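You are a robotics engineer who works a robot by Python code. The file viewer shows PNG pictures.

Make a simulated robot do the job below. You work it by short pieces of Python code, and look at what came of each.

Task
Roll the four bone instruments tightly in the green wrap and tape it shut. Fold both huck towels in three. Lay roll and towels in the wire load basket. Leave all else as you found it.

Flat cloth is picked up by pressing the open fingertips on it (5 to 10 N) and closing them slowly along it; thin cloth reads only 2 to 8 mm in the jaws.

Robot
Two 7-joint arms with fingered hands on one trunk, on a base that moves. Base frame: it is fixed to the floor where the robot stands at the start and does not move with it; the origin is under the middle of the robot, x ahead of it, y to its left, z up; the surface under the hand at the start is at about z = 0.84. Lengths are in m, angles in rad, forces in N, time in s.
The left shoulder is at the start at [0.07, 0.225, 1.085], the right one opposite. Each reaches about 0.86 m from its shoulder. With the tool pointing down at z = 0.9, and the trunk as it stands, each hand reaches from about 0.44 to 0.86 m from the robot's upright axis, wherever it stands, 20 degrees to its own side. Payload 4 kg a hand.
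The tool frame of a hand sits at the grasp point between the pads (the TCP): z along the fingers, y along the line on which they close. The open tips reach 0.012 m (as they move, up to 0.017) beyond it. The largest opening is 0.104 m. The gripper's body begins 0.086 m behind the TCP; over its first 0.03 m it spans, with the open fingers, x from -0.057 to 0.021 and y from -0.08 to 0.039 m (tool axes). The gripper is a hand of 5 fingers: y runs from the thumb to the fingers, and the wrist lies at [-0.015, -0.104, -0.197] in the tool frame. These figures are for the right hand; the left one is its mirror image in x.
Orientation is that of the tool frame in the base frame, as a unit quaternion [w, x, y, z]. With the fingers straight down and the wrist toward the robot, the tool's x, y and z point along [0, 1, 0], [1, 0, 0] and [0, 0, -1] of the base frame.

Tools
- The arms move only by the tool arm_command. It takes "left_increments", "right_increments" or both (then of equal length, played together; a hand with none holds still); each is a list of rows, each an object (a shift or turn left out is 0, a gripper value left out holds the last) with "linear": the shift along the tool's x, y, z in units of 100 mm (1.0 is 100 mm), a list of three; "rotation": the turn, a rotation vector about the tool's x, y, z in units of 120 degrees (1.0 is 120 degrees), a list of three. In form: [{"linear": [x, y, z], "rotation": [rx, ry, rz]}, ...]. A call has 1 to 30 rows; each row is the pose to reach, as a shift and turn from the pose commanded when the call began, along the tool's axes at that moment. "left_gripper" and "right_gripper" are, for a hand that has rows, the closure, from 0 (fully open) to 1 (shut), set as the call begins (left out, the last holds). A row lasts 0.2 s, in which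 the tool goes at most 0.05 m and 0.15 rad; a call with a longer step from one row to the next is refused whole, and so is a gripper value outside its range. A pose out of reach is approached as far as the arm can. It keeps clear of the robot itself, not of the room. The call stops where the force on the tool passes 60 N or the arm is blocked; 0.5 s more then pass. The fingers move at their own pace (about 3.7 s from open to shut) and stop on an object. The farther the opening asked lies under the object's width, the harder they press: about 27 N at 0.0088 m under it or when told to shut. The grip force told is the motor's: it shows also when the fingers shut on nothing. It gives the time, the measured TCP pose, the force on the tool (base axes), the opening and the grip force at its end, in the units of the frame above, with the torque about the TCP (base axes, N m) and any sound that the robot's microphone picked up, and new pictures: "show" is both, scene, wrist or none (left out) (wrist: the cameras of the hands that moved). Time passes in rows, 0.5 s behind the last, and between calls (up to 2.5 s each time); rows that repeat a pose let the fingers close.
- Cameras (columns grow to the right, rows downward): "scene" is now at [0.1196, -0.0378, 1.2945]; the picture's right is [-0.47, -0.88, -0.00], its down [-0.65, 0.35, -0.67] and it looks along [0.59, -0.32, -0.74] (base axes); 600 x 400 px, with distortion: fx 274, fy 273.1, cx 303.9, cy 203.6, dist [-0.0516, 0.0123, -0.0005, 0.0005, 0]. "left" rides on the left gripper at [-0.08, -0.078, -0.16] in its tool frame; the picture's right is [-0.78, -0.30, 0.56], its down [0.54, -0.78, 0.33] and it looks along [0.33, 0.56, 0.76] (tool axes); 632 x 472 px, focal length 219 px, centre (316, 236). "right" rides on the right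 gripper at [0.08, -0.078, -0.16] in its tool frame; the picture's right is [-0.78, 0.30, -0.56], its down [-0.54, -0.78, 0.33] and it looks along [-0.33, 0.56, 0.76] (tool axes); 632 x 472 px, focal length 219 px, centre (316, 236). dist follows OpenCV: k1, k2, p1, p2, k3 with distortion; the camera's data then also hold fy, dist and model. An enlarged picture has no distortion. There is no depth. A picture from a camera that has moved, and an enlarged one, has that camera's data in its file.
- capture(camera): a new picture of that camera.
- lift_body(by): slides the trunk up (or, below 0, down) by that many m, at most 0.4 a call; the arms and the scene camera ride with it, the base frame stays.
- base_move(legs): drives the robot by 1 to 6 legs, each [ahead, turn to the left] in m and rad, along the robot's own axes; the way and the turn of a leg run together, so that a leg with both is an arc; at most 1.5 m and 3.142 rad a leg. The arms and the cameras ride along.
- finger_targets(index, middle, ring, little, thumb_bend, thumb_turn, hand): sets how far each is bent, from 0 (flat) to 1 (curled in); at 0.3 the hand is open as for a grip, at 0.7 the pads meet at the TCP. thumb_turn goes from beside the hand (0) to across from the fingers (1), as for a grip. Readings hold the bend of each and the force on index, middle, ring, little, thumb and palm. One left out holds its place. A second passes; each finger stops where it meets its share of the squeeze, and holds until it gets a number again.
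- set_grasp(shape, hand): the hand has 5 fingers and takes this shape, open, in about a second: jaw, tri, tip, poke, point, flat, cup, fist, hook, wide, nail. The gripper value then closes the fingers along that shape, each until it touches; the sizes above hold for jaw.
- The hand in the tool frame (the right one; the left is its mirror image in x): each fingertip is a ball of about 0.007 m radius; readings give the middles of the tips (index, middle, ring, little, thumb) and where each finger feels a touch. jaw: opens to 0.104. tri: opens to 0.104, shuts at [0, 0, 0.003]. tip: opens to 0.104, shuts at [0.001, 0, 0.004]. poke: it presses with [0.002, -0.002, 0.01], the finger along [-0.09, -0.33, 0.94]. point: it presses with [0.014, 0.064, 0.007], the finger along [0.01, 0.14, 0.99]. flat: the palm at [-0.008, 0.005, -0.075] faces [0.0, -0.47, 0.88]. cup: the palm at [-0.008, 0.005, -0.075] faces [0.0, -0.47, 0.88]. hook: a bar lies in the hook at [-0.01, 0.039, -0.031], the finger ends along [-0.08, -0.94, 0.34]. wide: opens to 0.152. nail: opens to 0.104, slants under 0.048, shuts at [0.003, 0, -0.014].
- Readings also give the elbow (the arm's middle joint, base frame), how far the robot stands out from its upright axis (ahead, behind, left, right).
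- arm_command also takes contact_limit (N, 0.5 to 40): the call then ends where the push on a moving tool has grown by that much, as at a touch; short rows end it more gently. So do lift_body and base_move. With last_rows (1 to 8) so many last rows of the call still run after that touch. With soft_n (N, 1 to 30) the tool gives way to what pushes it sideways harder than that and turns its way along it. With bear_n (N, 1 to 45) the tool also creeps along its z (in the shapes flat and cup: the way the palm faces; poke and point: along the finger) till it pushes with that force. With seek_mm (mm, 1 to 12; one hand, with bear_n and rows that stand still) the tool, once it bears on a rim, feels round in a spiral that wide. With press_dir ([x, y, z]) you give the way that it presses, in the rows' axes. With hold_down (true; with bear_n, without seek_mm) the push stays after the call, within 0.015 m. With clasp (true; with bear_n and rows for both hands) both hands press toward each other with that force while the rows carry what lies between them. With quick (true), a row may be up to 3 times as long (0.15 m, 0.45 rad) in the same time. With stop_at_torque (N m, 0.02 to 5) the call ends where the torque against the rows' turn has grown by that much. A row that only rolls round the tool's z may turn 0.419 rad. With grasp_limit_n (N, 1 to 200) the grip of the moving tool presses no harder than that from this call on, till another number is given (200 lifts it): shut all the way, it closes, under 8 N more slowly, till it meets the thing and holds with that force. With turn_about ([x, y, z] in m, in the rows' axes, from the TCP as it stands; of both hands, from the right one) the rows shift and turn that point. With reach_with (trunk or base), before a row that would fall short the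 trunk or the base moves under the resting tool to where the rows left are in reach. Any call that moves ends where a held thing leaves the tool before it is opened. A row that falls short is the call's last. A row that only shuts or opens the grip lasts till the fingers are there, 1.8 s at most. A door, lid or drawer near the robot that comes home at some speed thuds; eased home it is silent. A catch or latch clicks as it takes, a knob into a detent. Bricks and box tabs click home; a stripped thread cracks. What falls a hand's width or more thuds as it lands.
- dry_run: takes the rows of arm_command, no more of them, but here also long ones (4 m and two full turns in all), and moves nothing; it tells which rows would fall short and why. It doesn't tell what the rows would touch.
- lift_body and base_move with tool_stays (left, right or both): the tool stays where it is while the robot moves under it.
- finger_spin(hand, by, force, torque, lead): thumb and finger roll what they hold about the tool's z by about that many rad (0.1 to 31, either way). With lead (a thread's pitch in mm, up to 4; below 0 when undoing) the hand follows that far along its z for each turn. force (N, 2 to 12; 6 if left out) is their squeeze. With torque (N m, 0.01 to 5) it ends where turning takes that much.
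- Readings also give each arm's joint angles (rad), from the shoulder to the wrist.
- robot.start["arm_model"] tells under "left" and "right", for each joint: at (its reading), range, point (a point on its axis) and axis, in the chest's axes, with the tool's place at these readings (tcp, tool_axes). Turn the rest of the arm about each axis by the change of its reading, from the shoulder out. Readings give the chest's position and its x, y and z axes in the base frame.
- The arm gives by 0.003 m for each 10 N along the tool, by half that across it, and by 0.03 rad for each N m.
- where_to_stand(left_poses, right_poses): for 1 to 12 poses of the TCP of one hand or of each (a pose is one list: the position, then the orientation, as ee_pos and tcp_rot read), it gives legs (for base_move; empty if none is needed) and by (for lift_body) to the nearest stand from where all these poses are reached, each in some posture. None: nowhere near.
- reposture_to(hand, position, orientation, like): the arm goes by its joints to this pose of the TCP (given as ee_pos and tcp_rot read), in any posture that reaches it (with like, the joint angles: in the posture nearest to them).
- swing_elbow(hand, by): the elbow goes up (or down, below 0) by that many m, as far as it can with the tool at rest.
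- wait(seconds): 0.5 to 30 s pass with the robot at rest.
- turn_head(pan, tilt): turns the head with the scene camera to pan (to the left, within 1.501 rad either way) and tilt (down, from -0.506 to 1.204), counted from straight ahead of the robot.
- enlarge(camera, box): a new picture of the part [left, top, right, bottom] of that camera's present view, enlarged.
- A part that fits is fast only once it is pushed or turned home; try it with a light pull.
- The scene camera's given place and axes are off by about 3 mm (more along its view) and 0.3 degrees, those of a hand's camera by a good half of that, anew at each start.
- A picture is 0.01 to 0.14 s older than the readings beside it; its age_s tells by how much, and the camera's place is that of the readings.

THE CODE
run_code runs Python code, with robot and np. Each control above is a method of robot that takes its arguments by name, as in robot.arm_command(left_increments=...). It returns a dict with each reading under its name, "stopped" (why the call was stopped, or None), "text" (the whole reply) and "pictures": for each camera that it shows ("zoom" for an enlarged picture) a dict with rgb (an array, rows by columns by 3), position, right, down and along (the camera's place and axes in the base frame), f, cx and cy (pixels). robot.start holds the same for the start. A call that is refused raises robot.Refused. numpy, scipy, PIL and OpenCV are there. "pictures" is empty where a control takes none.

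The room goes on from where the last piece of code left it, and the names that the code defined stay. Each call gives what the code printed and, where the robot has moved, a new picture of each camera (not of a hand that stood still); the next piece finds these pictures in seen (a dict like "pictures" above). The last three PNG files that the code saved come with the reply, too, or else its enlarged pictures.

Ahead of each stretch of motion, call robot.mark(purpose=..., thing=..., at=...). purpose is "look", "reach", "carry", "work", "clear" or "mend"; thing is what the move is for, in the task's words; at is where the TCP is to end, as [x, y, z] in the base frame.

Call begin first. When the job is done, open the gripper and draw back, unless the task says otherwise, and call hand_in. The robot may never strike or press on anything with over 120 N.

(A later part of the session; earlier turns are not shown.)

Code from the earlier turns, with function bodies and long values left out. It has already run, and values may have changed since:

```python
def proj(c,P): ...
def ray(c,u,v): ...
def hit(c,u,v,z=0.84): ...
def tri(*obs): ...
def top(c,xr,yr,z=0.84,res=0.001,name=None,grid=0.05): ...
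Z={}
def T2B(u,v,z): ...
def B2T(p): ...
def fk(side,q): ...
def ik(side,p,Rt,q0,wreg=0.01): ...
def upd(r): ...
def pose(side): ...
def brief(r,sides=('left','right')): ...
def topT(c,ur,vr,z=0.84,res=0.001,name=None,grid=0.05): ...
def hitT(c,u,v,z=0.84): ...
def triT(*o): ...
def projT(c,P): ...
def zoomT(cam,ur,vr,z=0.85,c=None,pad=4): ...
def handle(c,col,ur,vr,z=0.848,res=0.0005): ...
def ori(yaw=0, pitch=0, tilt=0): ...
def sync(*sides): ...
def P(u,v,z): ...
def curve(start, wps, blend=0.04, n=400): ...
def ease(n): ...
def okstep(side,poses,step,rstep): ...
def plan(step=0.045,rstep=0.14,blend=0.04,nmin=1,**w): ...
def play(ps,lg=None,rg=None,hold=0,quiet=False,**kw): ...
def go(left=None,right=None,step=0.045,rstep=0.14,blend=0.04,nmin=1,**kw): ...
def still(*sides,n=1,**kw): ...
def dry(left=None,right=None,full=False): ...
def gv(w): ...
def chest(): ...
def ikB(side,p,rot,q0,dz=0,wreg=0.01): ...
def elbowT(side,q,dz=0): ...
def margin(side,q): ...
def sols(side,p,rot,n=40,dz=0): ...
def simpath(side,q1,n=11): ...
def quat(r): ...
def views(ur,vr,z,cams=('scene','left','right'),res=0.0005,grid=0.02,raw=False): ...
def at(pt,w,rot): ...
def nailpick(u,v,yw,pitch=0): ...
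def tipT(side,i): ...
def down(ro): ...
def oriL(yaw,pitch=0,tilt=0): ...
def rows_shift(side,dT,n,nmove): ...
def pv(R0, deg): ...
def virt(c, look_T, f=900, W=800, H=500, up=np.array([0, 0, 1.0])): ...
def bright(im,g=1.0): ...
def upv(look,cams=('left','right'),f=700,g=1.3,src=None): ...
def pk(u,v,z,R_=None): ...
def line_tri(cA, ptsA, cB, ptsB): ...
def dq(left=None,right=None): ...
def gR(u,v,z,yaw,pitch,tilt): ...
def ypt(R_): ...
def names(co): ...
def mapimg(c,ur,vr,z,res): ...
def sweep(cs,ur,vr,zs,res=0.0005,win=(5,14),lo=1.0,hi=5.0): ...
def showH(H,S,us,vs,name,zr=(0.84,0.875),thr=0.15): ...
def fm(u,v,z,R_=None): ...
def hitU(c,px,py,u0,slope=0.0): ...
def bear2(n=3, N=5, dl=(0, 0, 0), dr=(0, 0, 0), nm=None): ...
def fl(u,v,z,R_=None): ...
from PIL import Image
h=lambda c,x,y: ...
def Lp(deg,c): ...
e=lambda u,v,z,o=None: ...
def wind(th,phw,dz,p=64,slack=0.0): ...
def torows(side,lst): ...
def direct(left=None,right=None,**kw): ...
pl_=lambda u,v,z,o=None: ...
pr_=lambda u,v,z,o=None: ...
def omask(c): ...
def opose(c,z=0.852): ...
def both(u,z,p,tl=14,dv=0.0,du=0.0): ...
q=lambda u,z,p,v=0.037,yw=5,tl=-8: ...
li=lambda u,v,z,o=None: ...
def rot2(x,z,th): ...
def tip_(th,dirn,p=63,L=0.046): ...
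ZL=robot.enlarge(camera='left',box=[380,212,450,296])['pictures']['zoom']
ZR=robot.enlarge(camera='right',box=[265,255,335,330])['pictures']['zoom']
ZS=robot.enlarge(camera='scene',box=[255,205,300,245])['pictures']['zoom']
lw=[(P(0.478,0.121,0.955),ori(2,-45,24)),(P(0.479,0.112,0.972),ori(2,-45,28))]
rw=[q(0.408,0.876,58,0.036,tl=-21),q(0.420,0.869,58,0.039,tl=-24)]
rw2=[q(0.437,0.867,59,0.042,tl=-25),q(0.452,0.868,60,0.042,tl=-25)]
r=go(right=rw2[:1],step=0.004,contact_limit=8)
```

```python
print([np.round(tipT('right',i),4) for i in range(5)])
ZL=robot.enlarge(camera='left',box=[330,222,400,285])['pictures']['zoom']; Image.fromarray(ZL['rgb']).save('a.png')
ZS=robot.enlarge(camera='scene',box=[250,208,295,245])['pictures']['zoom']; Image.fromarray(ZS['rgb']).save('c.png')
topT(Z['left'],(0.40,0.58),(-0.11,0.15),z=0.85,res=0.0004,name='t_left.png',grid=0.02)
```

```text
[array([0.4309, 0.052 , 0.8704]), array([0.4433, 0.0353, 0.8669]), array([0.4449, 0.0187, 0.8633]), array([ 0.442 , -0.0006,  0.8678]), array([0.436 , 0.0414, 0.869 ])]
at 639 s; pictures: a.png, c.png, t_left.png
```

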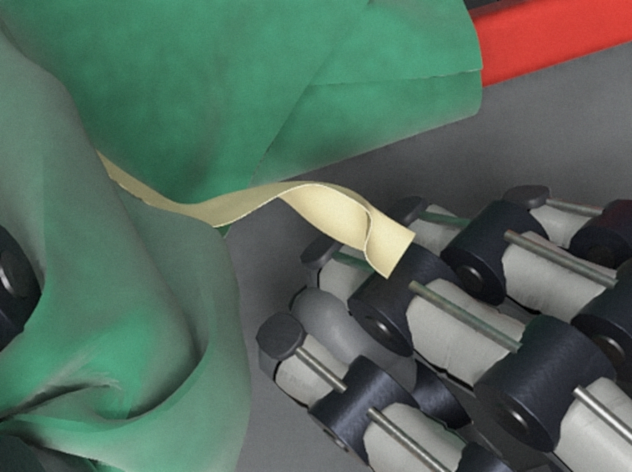

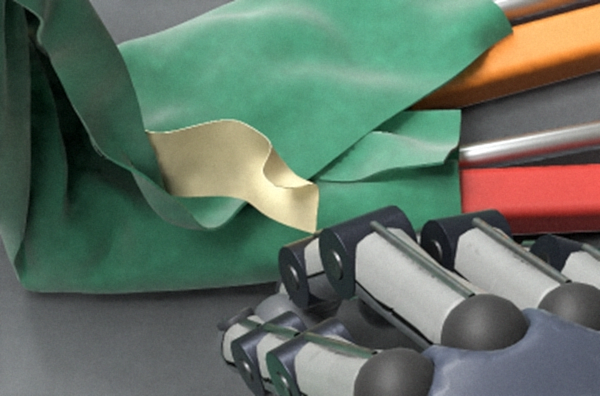

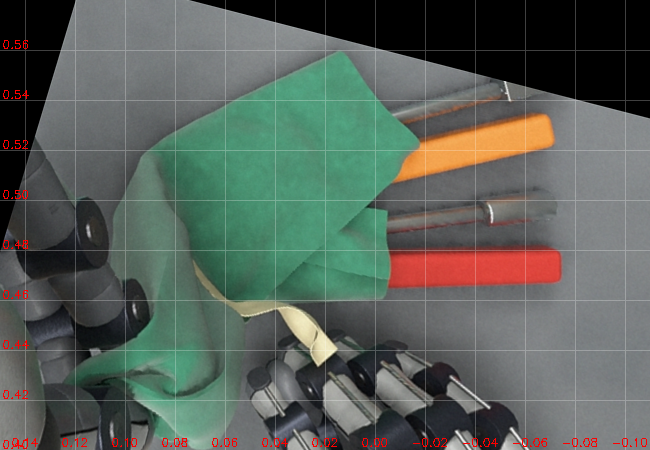

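```python
sync()
robot.mark(purpose='mend',thing='lay the slipped wrap flat',at=list(P(0.46,0.222,0.862)))
rw=[q(0.415,0.866,59,0.036,tl=-24),q(0.385,0.885,56,0.035,tl=-18),q(0.375,0.905,55,0.06,tl=-10)]
print(dq(right=rw))
r=go(right=rw[:2],step=0.012,rg=gv(0.025))
lw=[(P(0.476,0.150,0.958),ori(2,-35,24)),(P(0.470,0.192,0.925),ori(2,-22,18)),(P(0.464,0.218,0.885),ori(2,-8,12)),(P(0.462,0.224,0.864),ori(2,0,8))]
print(dq(left=lw))
r=go(left=lw,step=0.015)
views((0.40,0.58),(-0.10,0.26),0.855,raw=True)
```

```text
every row is in reach
t 641.4 stopped None
  right T [0.3809 0.0354 0.8877] F [1.2, -0.2, -2.1] w 0.024 g 0.0 ff [0.0, 0.0, 0.0, 0.0, 0.0, 0.0] q [0.738, 0.401, -2.051, 1.963, -1.143, -1.607, 2.011]
every row is in reach
t 644.7 stopped None
  left T [0.4616 0.2232 0.8639] F [-2.7, 0.4, 1.4] w 0.0 g 18.4 ff [0.0, 0.0, 0.1, 0.1, 0.0, 0.1] q [0.325, 0.983, -0.742, 2.154, 0.456, -1.134, 1.065]
at 645 s; pictures: scene, right, left, v_scene.png, v_left.png, v_right.png
```

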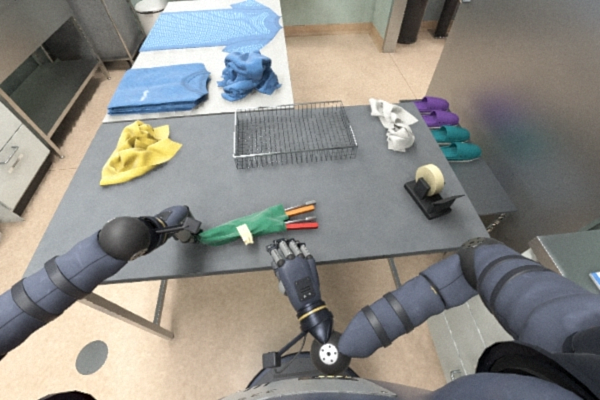

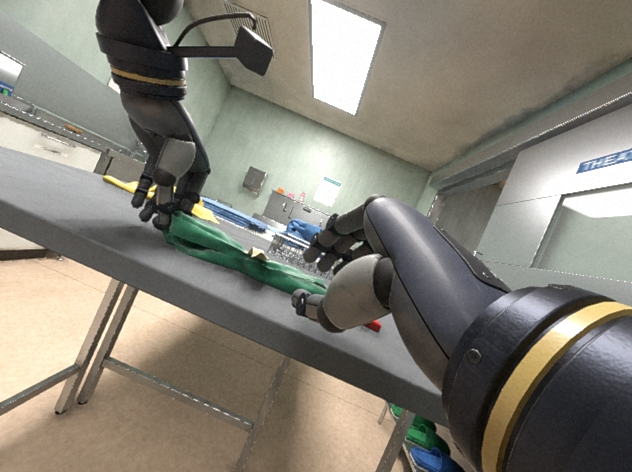

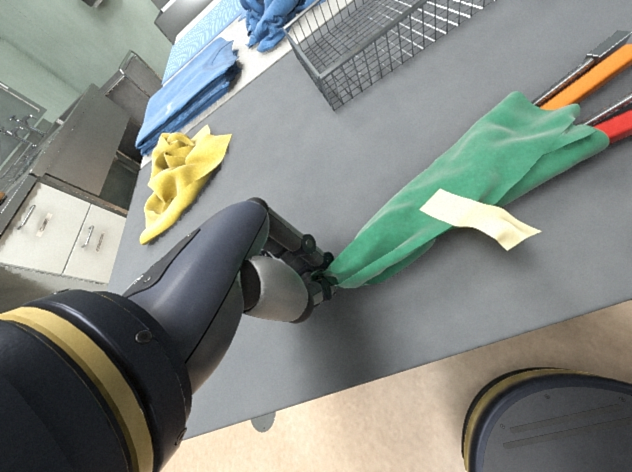

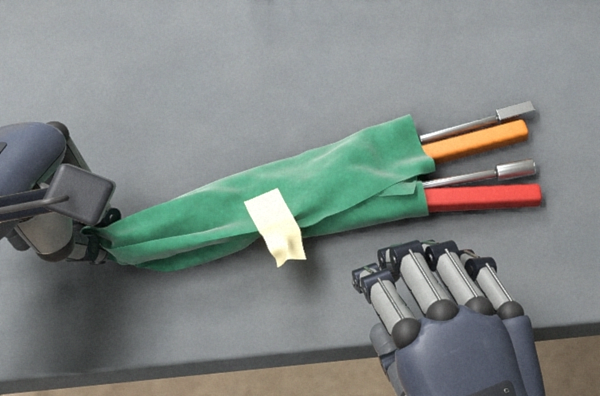

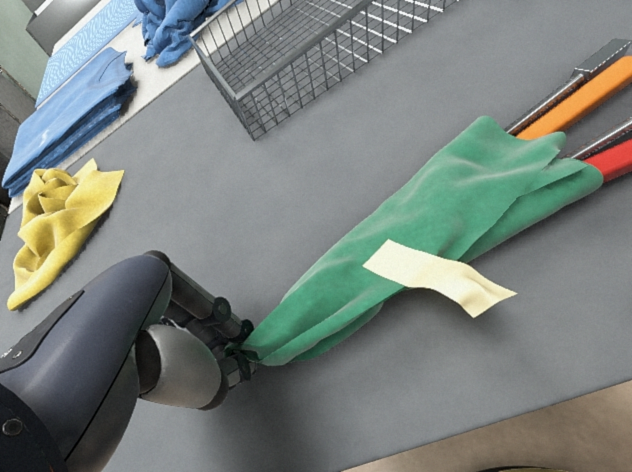

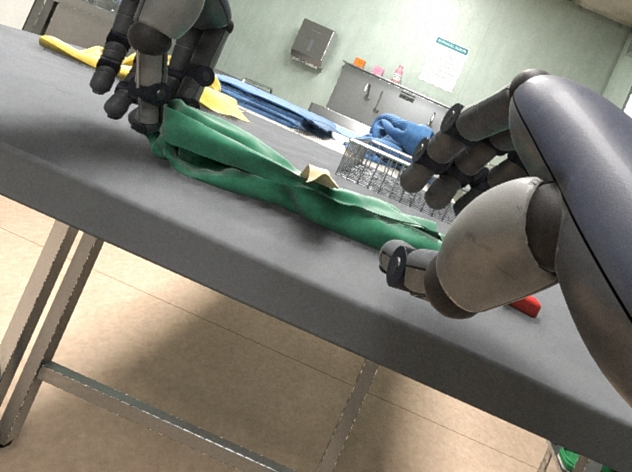

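```python
ZL=robot.enlarge(camera='left',box=[470,190,555,260])['pictures']['zoom']; Image.fromarray(ZL['rgb']).save('a.png')
ZR=robot.enlarge(camera='right',box=[235,235,280,275])['pictures']['zoom']; Image.fromarray(ZR['rgb']).save('b.png')
ZS=robot.enlarge(camera='scene',box=[228,218,266,250])['pictures']['zoom']; Image.fromarray(ZS['rgb']).save('c.png')
```

```text
at 645 s; pictures: a.png, b.png, c.png
```

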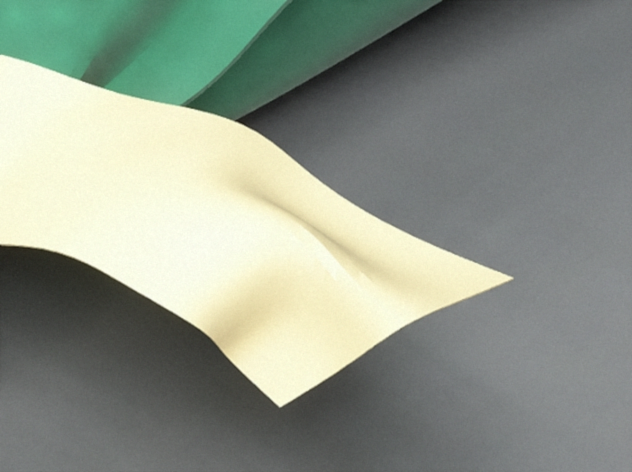

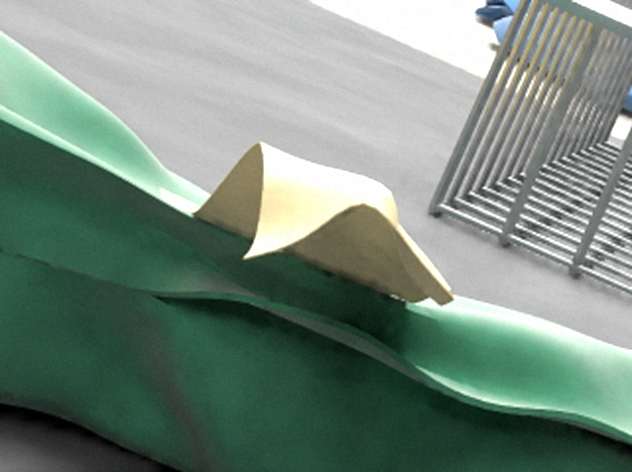

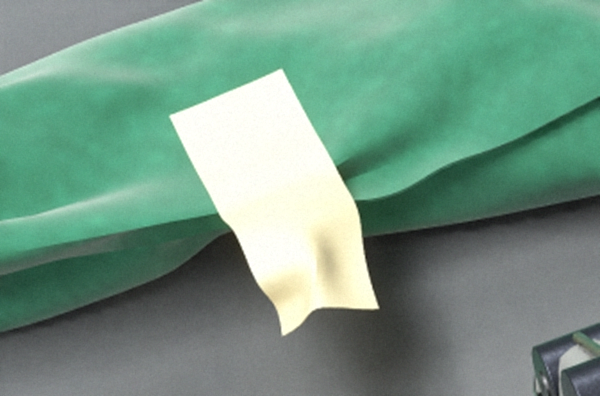

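```python
cl=triT((ZL,280,406),(ZR,244,259),(ZS,283,336)); cr=triT((ZL,513,278),(ZR,452,298),(ZS,379,309)); cm=triT((ZL,402,326),(ZR,363,206),(ZS,318,309)); print(cl,cr,cm)
print('kinkL',triT((ZL,203,331),(ZR,261,143)))
print('rootL',triT((ZL,45,249),(ZR,194,215)))
print('end',triT((Z['left'],362,266),(ZS,169,115)),triT((Z['left'],388,239),(ZS,282,69)))
```

```text
(array([0.4217, 0.0991, 0.8741]), array([0.0021, 0.0019, 0.0034])) (array([0.4233, 0.0807, 0.8781]), array([0.002 , 0.002 , 0.0033])) (array([0.4221, 0.0913, 0.8826]), array([0.0022, 0.002 , 0.0034]))
kinkL (array([0.4274, 0.1053, 0.8843]), array([0.0006, 0.0006]))
rootL (array([0.4422, 0.1098, 0.8742]), array([0.002, 0.002]))
end (array([0.4842, 0.1234, 0.8535]), array([0.0006, 0.0006])) (array([0.4927, 0.1008, 0.8545]), array([0.0002, 0.0002]))
at 645 s; pictures: none, as the robot has not moved
```

```python
g_=q(0.4345,0.8805,62,0.0945,yw=19,tl=-4)
rw=[q(0.385,0.885,60,0.07,yw=16,tl=-8),q(0.408,0.8815,62,0.0855,yw=19,tl=-4),g_]
print(dq(right=rw))
robot.mark(purpose='mend',thing='take the tape tab again',at=list(g_[0]))
r=go(right=rw,step=0.012,rg=gv(0.022))
r=still('left','right',n=7,lg=gv(0.03),rg=1.0,grasp_limit_n=14)
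r=go(left=[(P(0.462,0.23,0.885),ori(2,0,10)),(P(0.47,0.25,0.925),ori(0,0,24))],step=0.025)
brief(r); print([np.round(tipT('right',i),4) for i in (0,1,4)])
views((0.41,0.58),(-0.02,0.26),0.86,raw=True)
```

```text
every row is in reach
t 647.4 stopped None
  right T [0.4309 0.0953 0.8827] F [-5.6, 0.3, -0.4] w 0.022 g 0.0 ff [0.0, 0.0, 0.1, 0.0, 0.0, 0.0] q [0.791, 0.232, -2.005, 1.724, -1.098, -1.515, 1.963]
t 649.4 stopped None
  left T [0.462  0.2245 0.8638] F [-1.2, 0.3, 1.3] w 0.032 g 0.0 ff [0.0, 0.0, 0.1, 0.0, 0.0, 0.1] q [0.326, 0.983, -0.744, 2.154, 0.452, -1.141, 1.061]
  right T [0.4303 0.0943 0.8824] F [-4.4, 0.2, -0.1] w 0.0 g 14.3 ff [0.0, 0.1, 0.0, 0.0, 0.0, 0.1] q [0.791, 0.234, -2.007, 1.728, -1.1, -1.517, 1.963]
t 650.8 stopped None
  left T [0.4696 0.2498 0.9253] F [-3.0, -1.8, -0.1] w 0.032 g 0.0 ff [0.1, 0.0, 0.0, 0.0, 0.0, 0.0] q [0.283, 1.237, -0.588, 2.128, 0.934, -0.775, 0.949]
t 650.8 stopped None
  left T [0.4696 0.2498 0.9253] F [-3.0, -1.8, -0.1] w 0.032 g 0.0 ff [0.1, 0.0, 0.0, 0.0, 0.0, 0.0] q [0.283, 1.237, -0.588, 2.128, 0.934, -0.775, 0.949]
  right T [0.4303 0.0944 0.8825] F [-4.3, 0.3, 0.0] w 0.0 g 14.5 ff [0.0, 0.0, 0.0, 0.0, 0.0, 0.0] q [0.791, 0.234, -2.007, 1.728, -1.1, -1.517, 1.963]
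[array([0.4318, 0.1023, 0.8831]), array([0.4398, 0.0856, 0.8811]), array([0.4324, 0.0936, 0.8794])]
at 651 s; pictures: scene, right, left, v_scene.png, v_left.png, v_right.png
```

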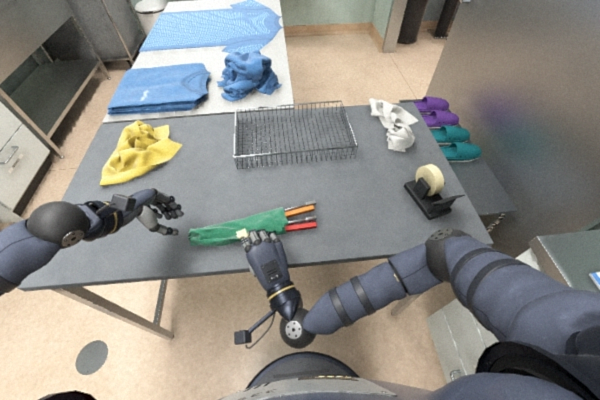

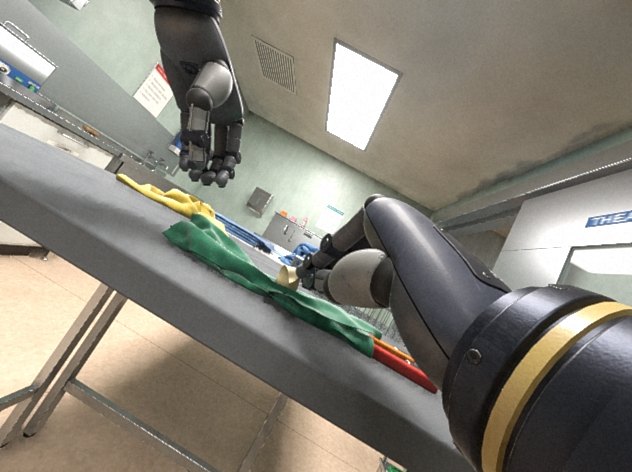

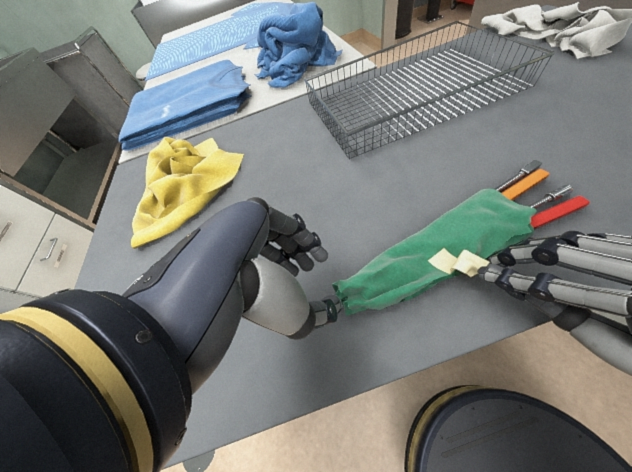

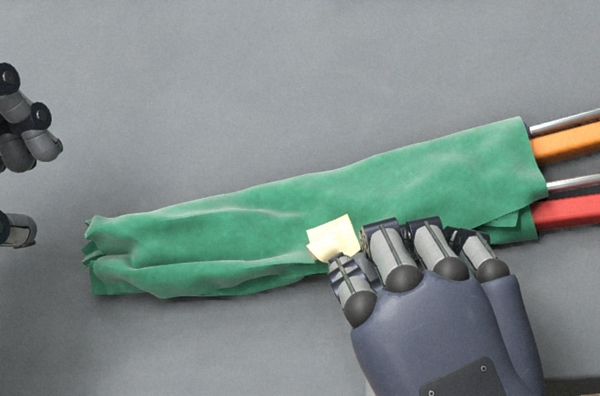

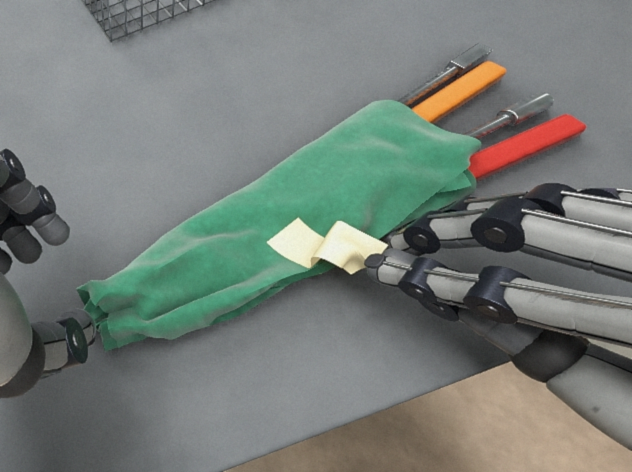

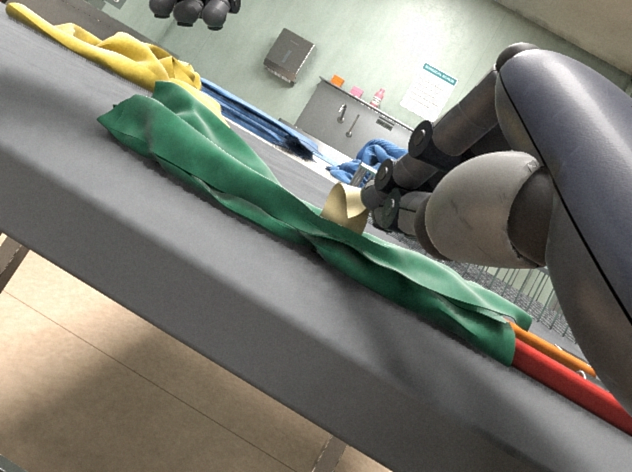

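```python
print(pose('left'), pose('right'))
import inspect
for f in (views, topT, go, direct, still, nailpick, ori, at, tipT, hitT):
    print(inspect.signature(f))
r=robot.capture(camera='scene')
from PIL import Image
Image.fromarray(r['pictures']['scene']['rgb']).resize((1200,800),Image.LANCZOS).save('s.png')
print(r['text'][:1500])
```

```text
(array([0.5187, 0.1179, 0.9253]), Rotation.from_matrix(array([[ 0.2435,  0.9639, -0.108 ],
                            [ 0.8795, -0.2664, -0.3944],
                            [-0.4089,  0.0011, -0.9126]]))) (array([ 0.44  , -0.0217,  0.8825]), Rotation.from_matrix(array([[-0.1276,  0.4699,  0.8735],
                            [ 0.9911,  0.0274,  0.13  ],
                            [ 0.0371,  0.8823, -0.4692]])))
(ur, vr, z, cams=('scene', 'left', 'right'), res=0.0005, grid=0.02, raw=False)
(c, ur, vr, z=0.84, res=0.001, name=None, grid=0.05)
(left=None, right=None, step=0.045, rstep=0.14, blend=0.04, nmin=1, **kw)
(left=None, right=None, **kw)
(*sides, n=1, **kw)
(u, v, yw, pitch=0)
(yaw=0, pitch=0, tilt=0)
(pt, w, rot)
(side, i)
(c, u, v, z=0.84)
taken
at 651 s; pictures: s.png
```

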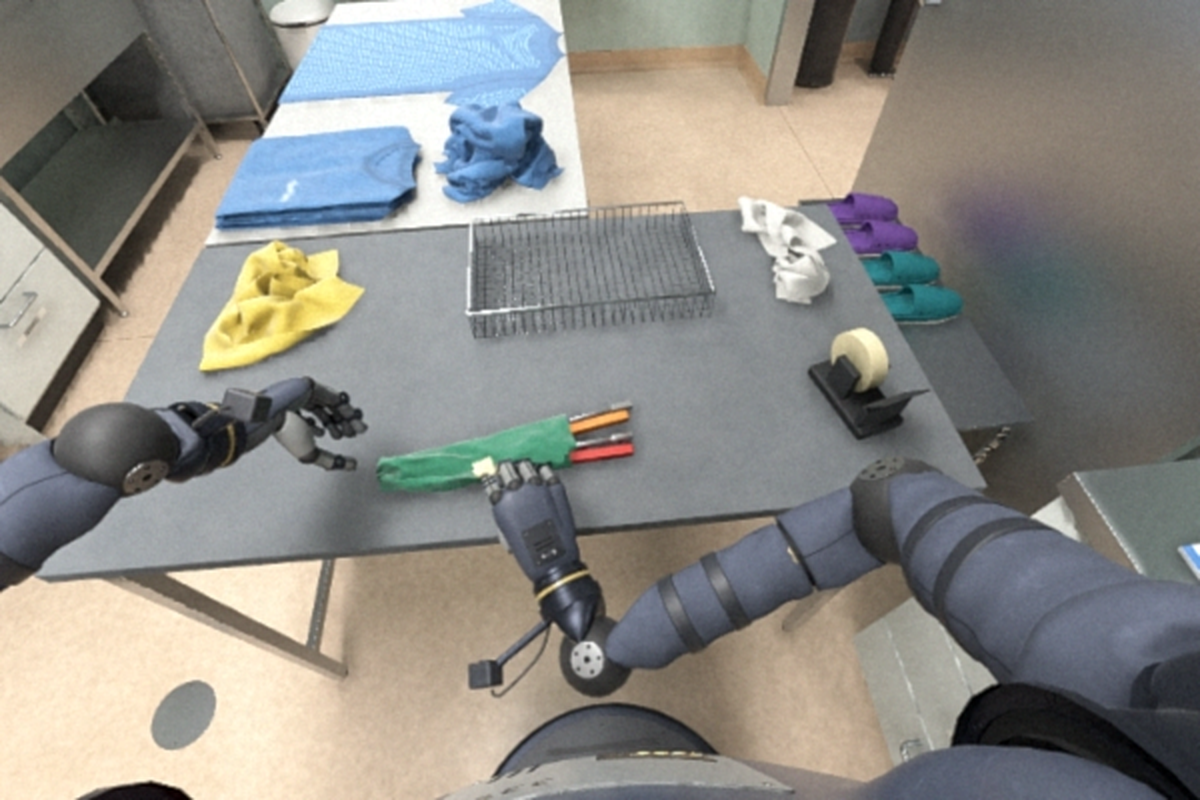

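```python
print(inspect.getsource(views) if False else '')
views((0.40,0.62),(-0.10,0.27),0.85,raw=True)
```

```text
at 651 s; pictures: v_scene.png, v_left.png, v_right.png
```

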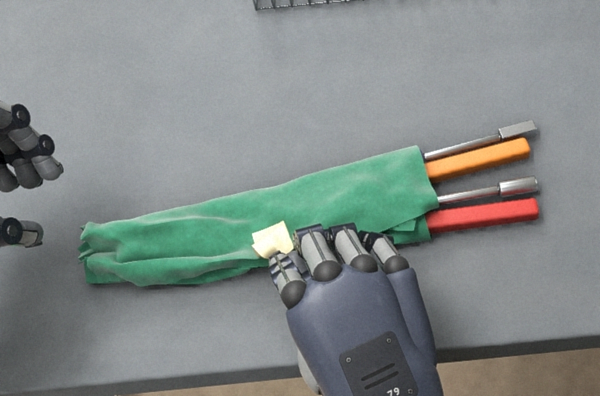

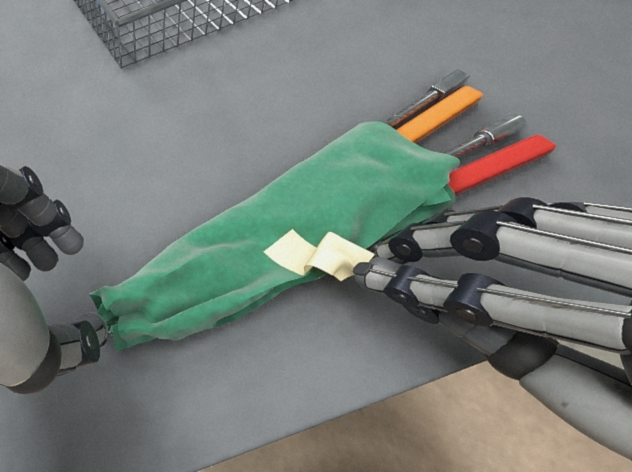

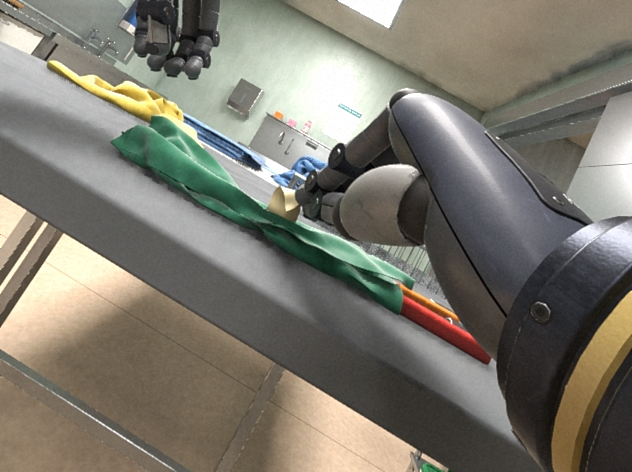

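```python
sync()
path=[(P(0.445,0.098,0.910),ori(16,48,-4)),(P(0.495,0.107,0.940),ori(14,22,-4)),(P(0.555,0.118,0.945),ori(12,-2,-4))]
print(dq(right=path))
robot.mark(purpose='mend',thing='green wrap',at=list(map(float,path[-1][0])))
r=go(right=path,step=0.025,rstep=0.12); brief(r)
views((0.40,0.68),(-0.10,0.27),0.87,raw=True)
```

```text
every row is in reach
t 653.6 stopped None
  right T [0.5546 0.1177 0.945 ] F [-3.8, 1.2, 0.4] w 0.0 g 14.0 ff [0.0, 0.1, 0.1, 0.0, 0.0, 0.0] q [1.161, 0.056, -1.349, 1.468, 0.609, -1.393, 1.159]
t 653.6 stopped None
  left T [0.4698 0.25   0.9252] F [-2.5, 0.7, 0.0] w 0.032 g 0.0 ff [0.1, 0.0, 0.0, 0.0, 0.1, 0.0] q [0.281, 1.236, -0.59, 2.124, 0.932, -0.771, 0.949]
  right T [0.5546 0.1177 0.945 ] F [-3.8, 1.2, 0.4] w 0.0 g 14.0 ff [0.0, 0.1, 0.1, 0.0, 0.0, 0.0] q [1.161, 0.056, -1.349, 1.468, 0.609, -1.393, 1.159]
at 655 s; pictures: scene, right, v_scene.png, v_left.png, v_right.png
```

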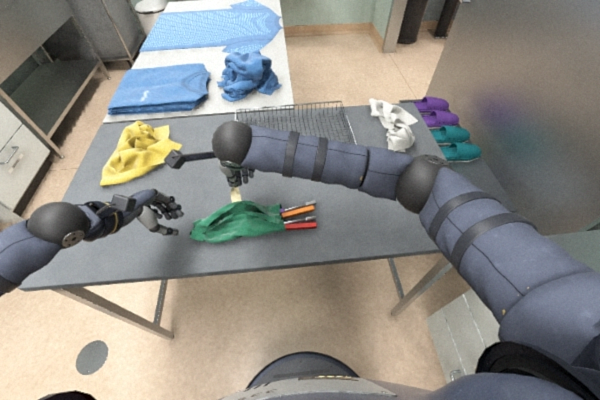

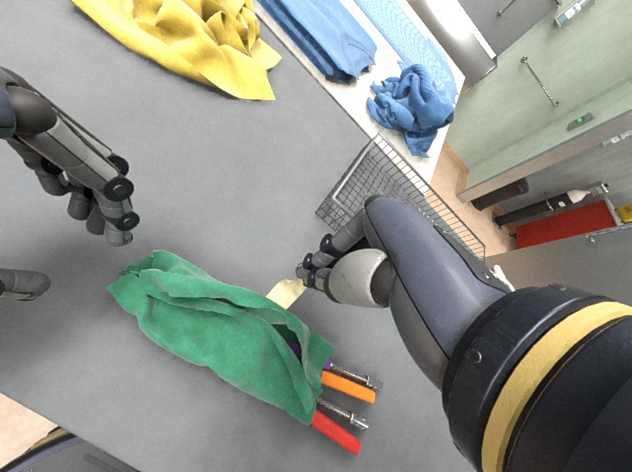

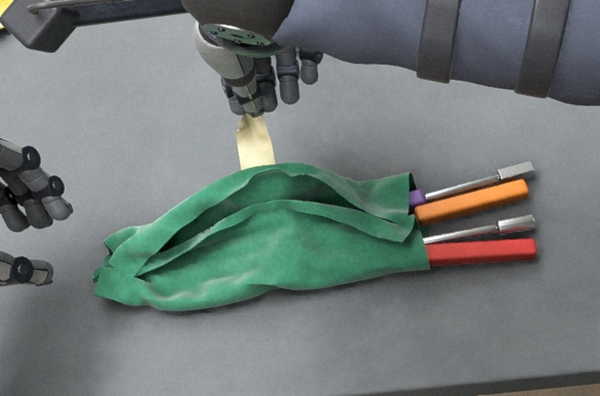

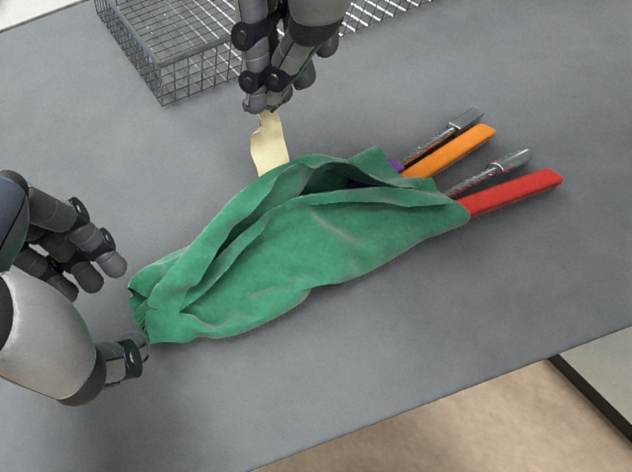

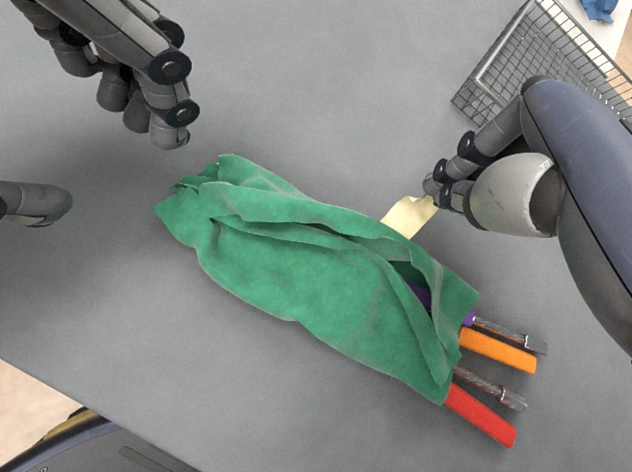

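```python
path=[(P(0.600,0.128,0.925),ori(12,-14,-4)),(P(0.635,0.138,0.885),ori(12,-24,-4))]
print(dq(right=path))
robot.mark(purpose='mend',thing='green wrap',at=list(map(float,path[-1][0])))
r=go(right=path,step=0.02,rstep=0.12); brief(r)
views((0.40,0.68),(-0.10,0.27),0.86,raw=True)
```

```text
right hand would fall short: row 3 (row 3: the arm is stretched; short by 0.017 m and 0.052 rad; no clear posture reaches the last pose from here; it does with the base 0.1 m ahead and 0.0 to the left; it does with the tool turned by [0.314, -0.384, -0.175] ra
!! off right 0.0173 0.056
]
right hand out of reach, approached as far as the arm can: row 6 (row 6: the arm would meet the robot's body; short by 0.009 m and 0.035 rad)
right joints allow a turn about the tool's z of: [0.0, -0.524]
trunk travel left (down, up): [-0.732, 0.208]
robot x, y, heading: [-0.0006, 0.0019, -0.265]
stands out: [0.7, 0.27, 0.61, 0.31]
chest position: [0.0004, -0.0002, 1.2365]
chest axes: [[0.9646, -0.2639, -0.0004], [0.2639, 0.9646, 0.0001], [0.0003, -0.0002, 1.0]]
head pan, tilt: [-0.101, 0.948]
t 659.7 stopped None
  right T [0.6241 0.1345 0.898 ] F [-1.3, 1.1, -1.9] w 0.0 g 14.0 ff [0.0, 0.0, 0.1, 0.0, 0.0, 0.0] q [1.318, -0.356, -1.414, 0.387, 1.147, -1.175, 0.6]
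t 659.7 stopped None
  left T [0.4702 0.2498 0.9251] F [-4.5, 0.0, -0.1] w 0.032 g 0.0 ff [0.0, 0.1, 0.0, 0.0, 0.0, 0.0] q [0.283, 1.237, -0.588, 2.126, 0.934, -0.773, 0.949]
  right T [0.6241 0.1345 0.898 ] F [-1.3, 1.1, -1.9] w 0.0 g 14.0 ff [0.0, 0.0, 0.1, 0.0, 0.0, 0.0] q [1.318, -0.356, -1.414, 0.387, 1.147, -1.175, 0.6]
at 661 s; pictures: scene, right, v_scene.png, v_left.png, v_right.png
```

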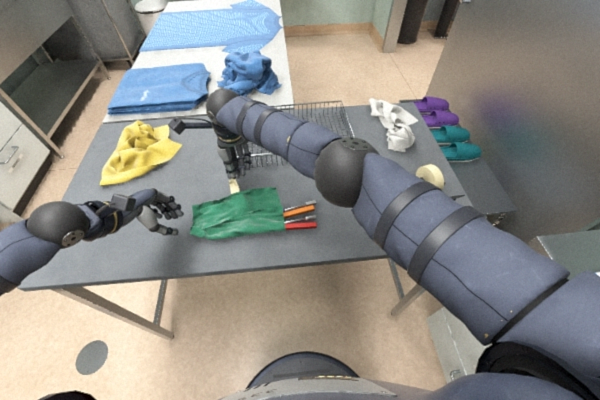

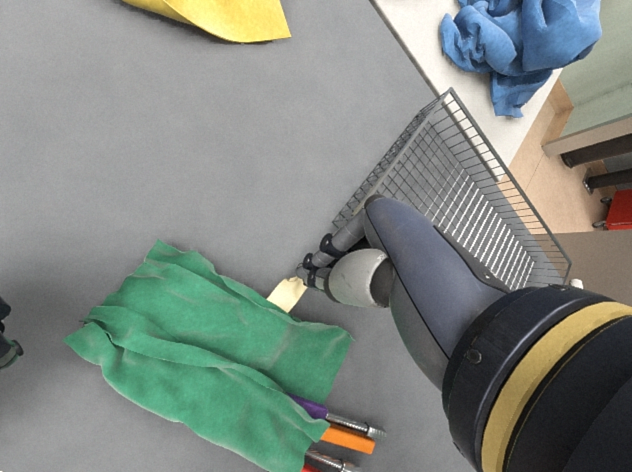

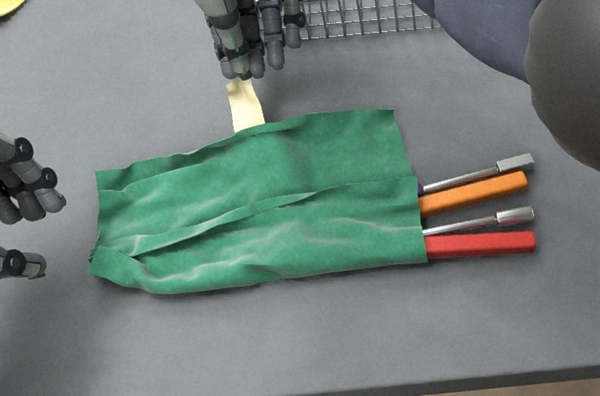

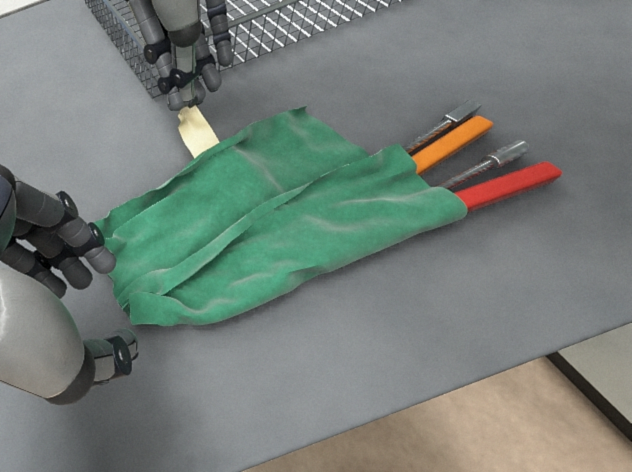

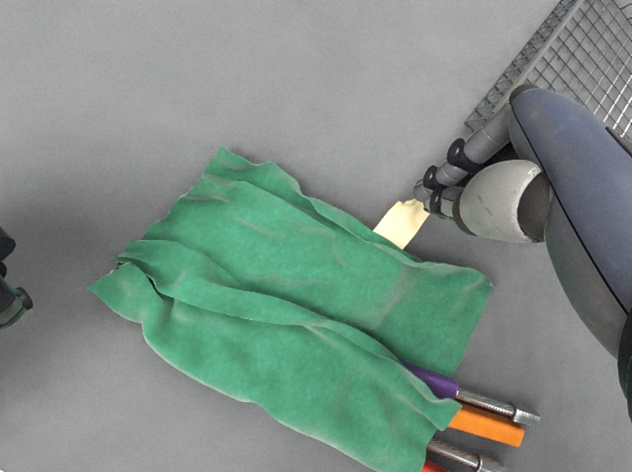

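```python
sync()
for c in ('scene','left','right'):
    topT(c,(0.40,0.66),(-0.10,0.27),z=0.852,res=0.0004,name=f't_{c}.png',grid=0.02)
```

```text
Traceback (most recent call last):
  File "code261", line 3, in <module>
    topT(c,(0.40,0.66),(-0.10,0.27),z=0.852,res=0.0004,name=f't_{c}.png',grid=0.02)
    ~~~~^^^^^^^^^^^^^^^^^^^^^^^^^^^^^^^^^^^^^^^^^^^^^^^^^^^^^^^^^^^^^^^^^^^^^^^^^^^
  File "code8", line 3, in topT
    c2=dict(c)
ValueError: dictionary update sequence element #0 has length 1; 2 is required
at 661 s; pictures: none, as the robot has not moved
```

```python
for c in ('scene','left','right'):
    topT(Z[c],(0.40,0.66),(-0.10,0.27),z=0.852,res=0.0004,name=f't_{c}.png',grid=0.02)
```

```text
at 661 s; pictures: t_scene.png, t_left.png, t_right.png
```

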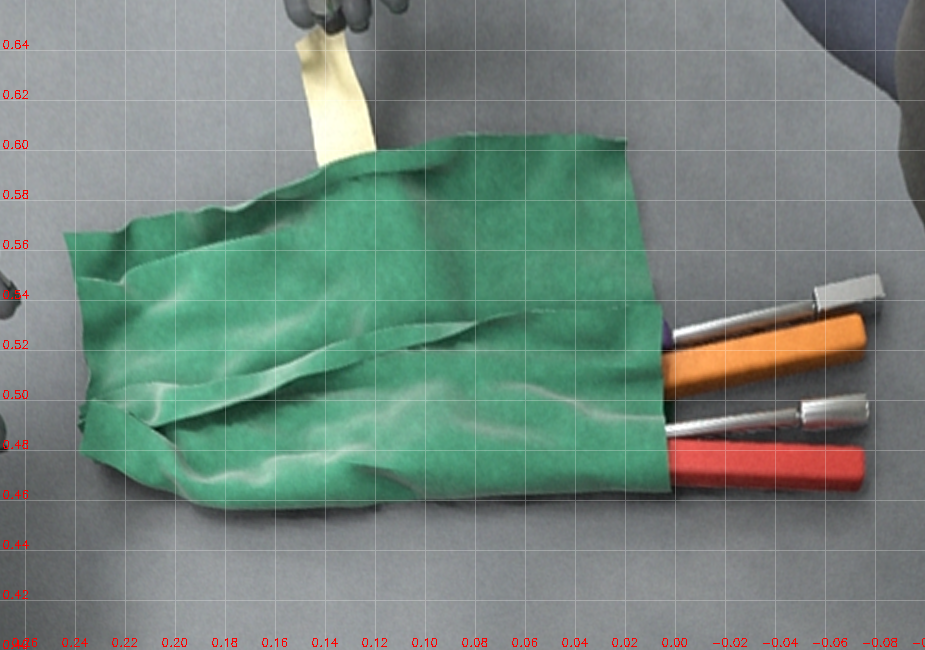

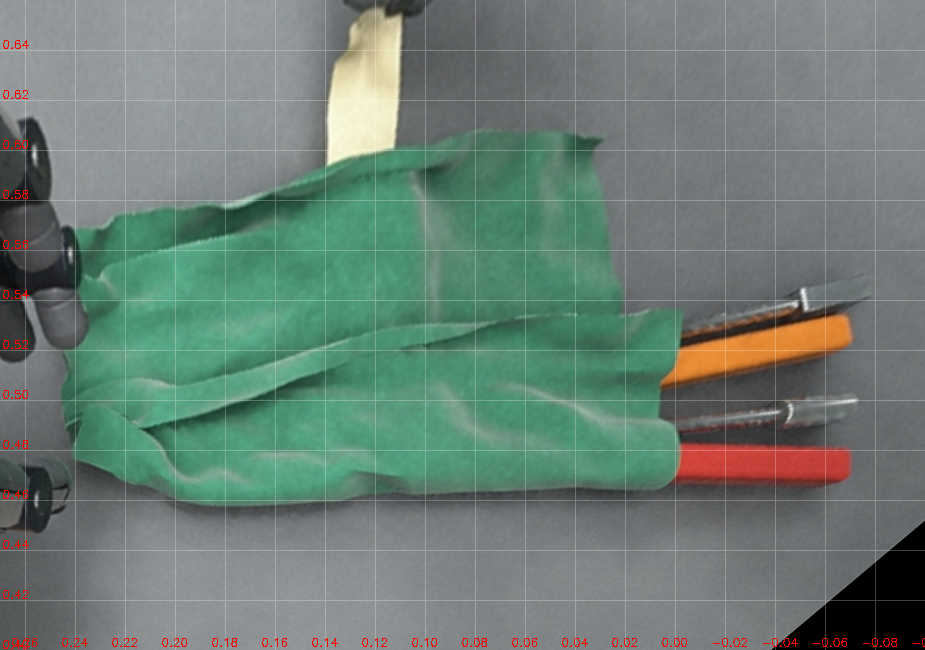

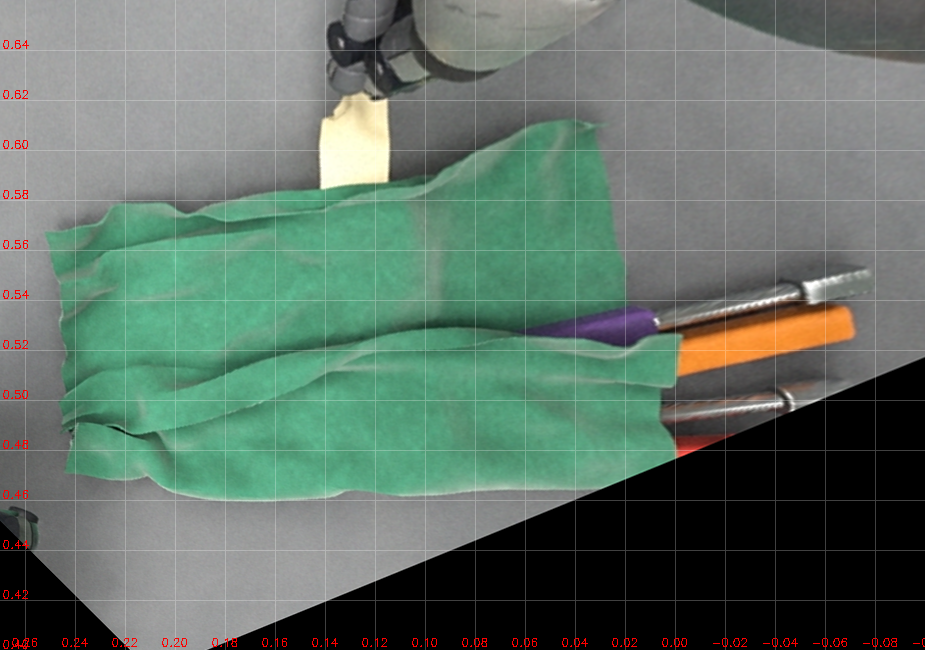

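```python
sync()
o=ori(-12,-3,5)
path=[(P(0.503,0.175,0.905),ori(-8,-2,10)),(P(0.511,0.155,0.875),o),(P(0.511,0.155,0.8555),o)]
print(dq(left=path))
robot.mark(purpose='mend',thing='green wrap',at=list(map(float,path[-1][0])))
r=go(left=path,step=0.02,lg=gv(0.036),blend=0.02); brief(r)
print([np.round(tipT('left',i),4) for i in range(5)])
views((0.44,0.62),(0.04,0.25),0.85,raw=True)
```

```text
every row is in reach
t 665.4 stopped None
  left T [0.511  0.1551 0.8553] F [-1.1, 1.0, 1.7] w 0.0368 g 0.0 ff [0.0, 0.0, 0.0, 0.0, 0.0, 0.0] q [0.581, 0.749, -0.902, 1.925, 0.576, -1.18, 0.771]
t 665.4 stopped None
  left T [0.511  0.1551 0.8553] F [-1.1, 1.0, 1.7] w 0.0368 g 0.0 ff [0.0, 0.0, 0.0, 0.0, 0.0, 0.0] q [0.581, 0.749, -0.902, 1.925, 0.576, -1.18, 0.771]
  right T [0.6239 0.135  0.898 ] F [-1.3, 1.1, -0.7] w 0.0 g 14.2 ff [0.0, 0.1, 0.0, 0.0, 0.0, 0.0] q [1.318, -0.356, -1.414, 0.387, 1.147, -1.173, 0.6]
[array([0.5341, 0.1443, 0.8501]), array([0.537 , 0.1604, 0.8492]), array([0.5415, 0.1761, 0.8512]), array([0.5484, 0.1915, 0.8615]), array([0.4851, 0.1598, 0.8528])]
at 667 s; pictures: scene, left, v_scene.png, v_left.png, v_right.png
```

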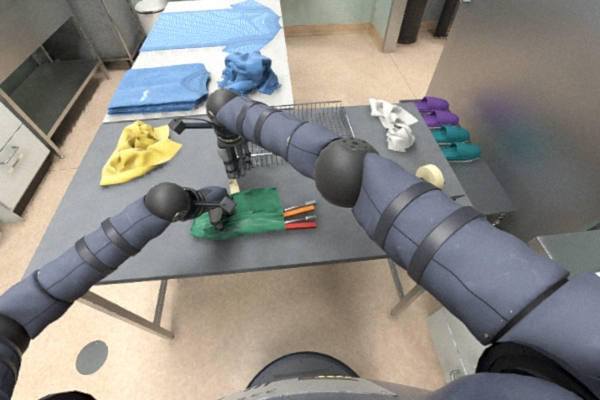

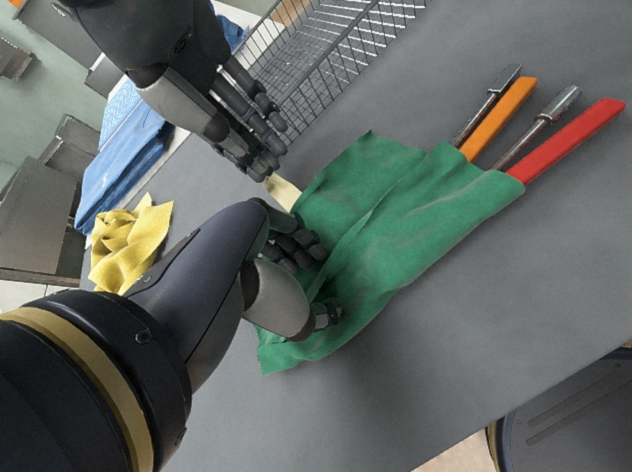

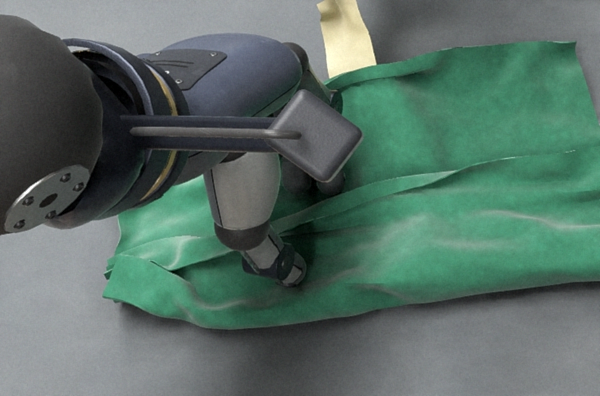

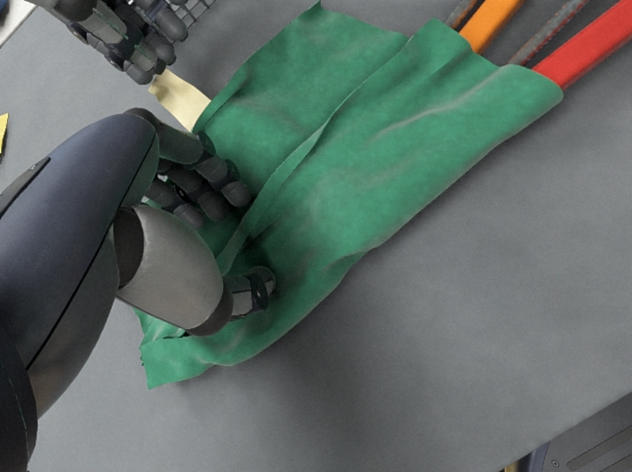

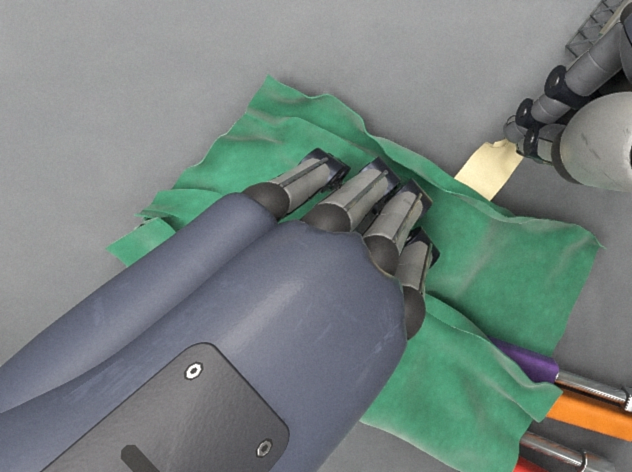

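```python
robot.mark(purpose='mend',thing='green wrap',at=list(map(float,P(0.490,0.155,0.893))))
r=direct(left=[(P(0.509,0.155,0.8555),o),(P(0.506,0.155,0.8555),o),(P(0.504,0.155,0.8555),o)]+[(P(0.504,0.155,0.8555),o)]*5,lg=1.0,grasp_limit_n=14); brief(r)
r=go(left=[(P(0.498,0.155,0.875),o),(P(0.480,0.155,0.893),ori(-10,8,5))],step=0.015); brief(r)
views((0.40,0.62),(-0.04,0.26),0.86,raw=True)
```

```text
t 668.7 stopped None
  left T [0.5039 0.1556 0.8559] F [-2.6, -1.2, 3.3] w 0.0368 g 0.1 ff [0.1, 0.0, 0.0, 0.0, 0.1, 0.0] q [0.569, 0.763, -0.901, 1.95, 0.574, -1.18, 0.775]
  right T [0.624  0.1349 0.898 ] F [-1.3, 1.1, -0.7] w 0.0 g 13.9 ff [0.0, 0.0, 0.0, 0.1, 0.1, 0.0] q [1.318, -0.356, -1.414, 0.387, 1.147, -1.173, 0.6]
t 668.7 stopped None
  left T [0.5039 0.1556 0.8559] F [-2.6, -1.2, 3.3] w 0.0368 g 0.1 ff [0.1, 0.0, 0.0, 0.0, 0.1, 0.0] q [0.569, 0.763, -0.901, 1.95, 0.574, -1.18, 0.775]
  right T [0.624  0.1349 0.898 ] F [-1.3, 1.1, -0.7] w 0.0 g 13.9 ff [0.0, 0.0, 0.0, 0.1, 0.1, 0.0] q [1.318, -0.356, -1.414, 0.387, 1.147, -1.173, 0.6]
t 670.3 stopped None
  left T [0.4801 0.1544 0.8927] F [-0.1, -1.4, 0.0] w 0.0368 g 0.0 ff [0.0, 0.0, 0.0, 0.0, 0.0, 0.0] q [0.45, 0.846, -0.857, 2.182, 0.346, -1.159, 0.935]
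t 670.3 stopped None
  left T [0.4801 0.1544 0.8927] F [-0.1, -1.4, 0.0] w 0.0368 g 0.0 ff [0.0, 0.0, 0.0, 0.0, 0.0, 0.0] q [0.45, 0.846, -0.857, 2.182, 0.346, -1.159, 0.935]
  right T [0.6238 0.135  0.8981] F [-1.3, 1.0, -0.7] w 0.0 g 13.8 ff [0.0, 0.1, 0.0, 0.0, 0.0, 0.0] q [1.318, -0.356, -1.414, 0.387, 1.147, -1.173, 0.6]
at 672 s; pictures: scene, left, v_scene.png, v_left.png, v_right.png
```

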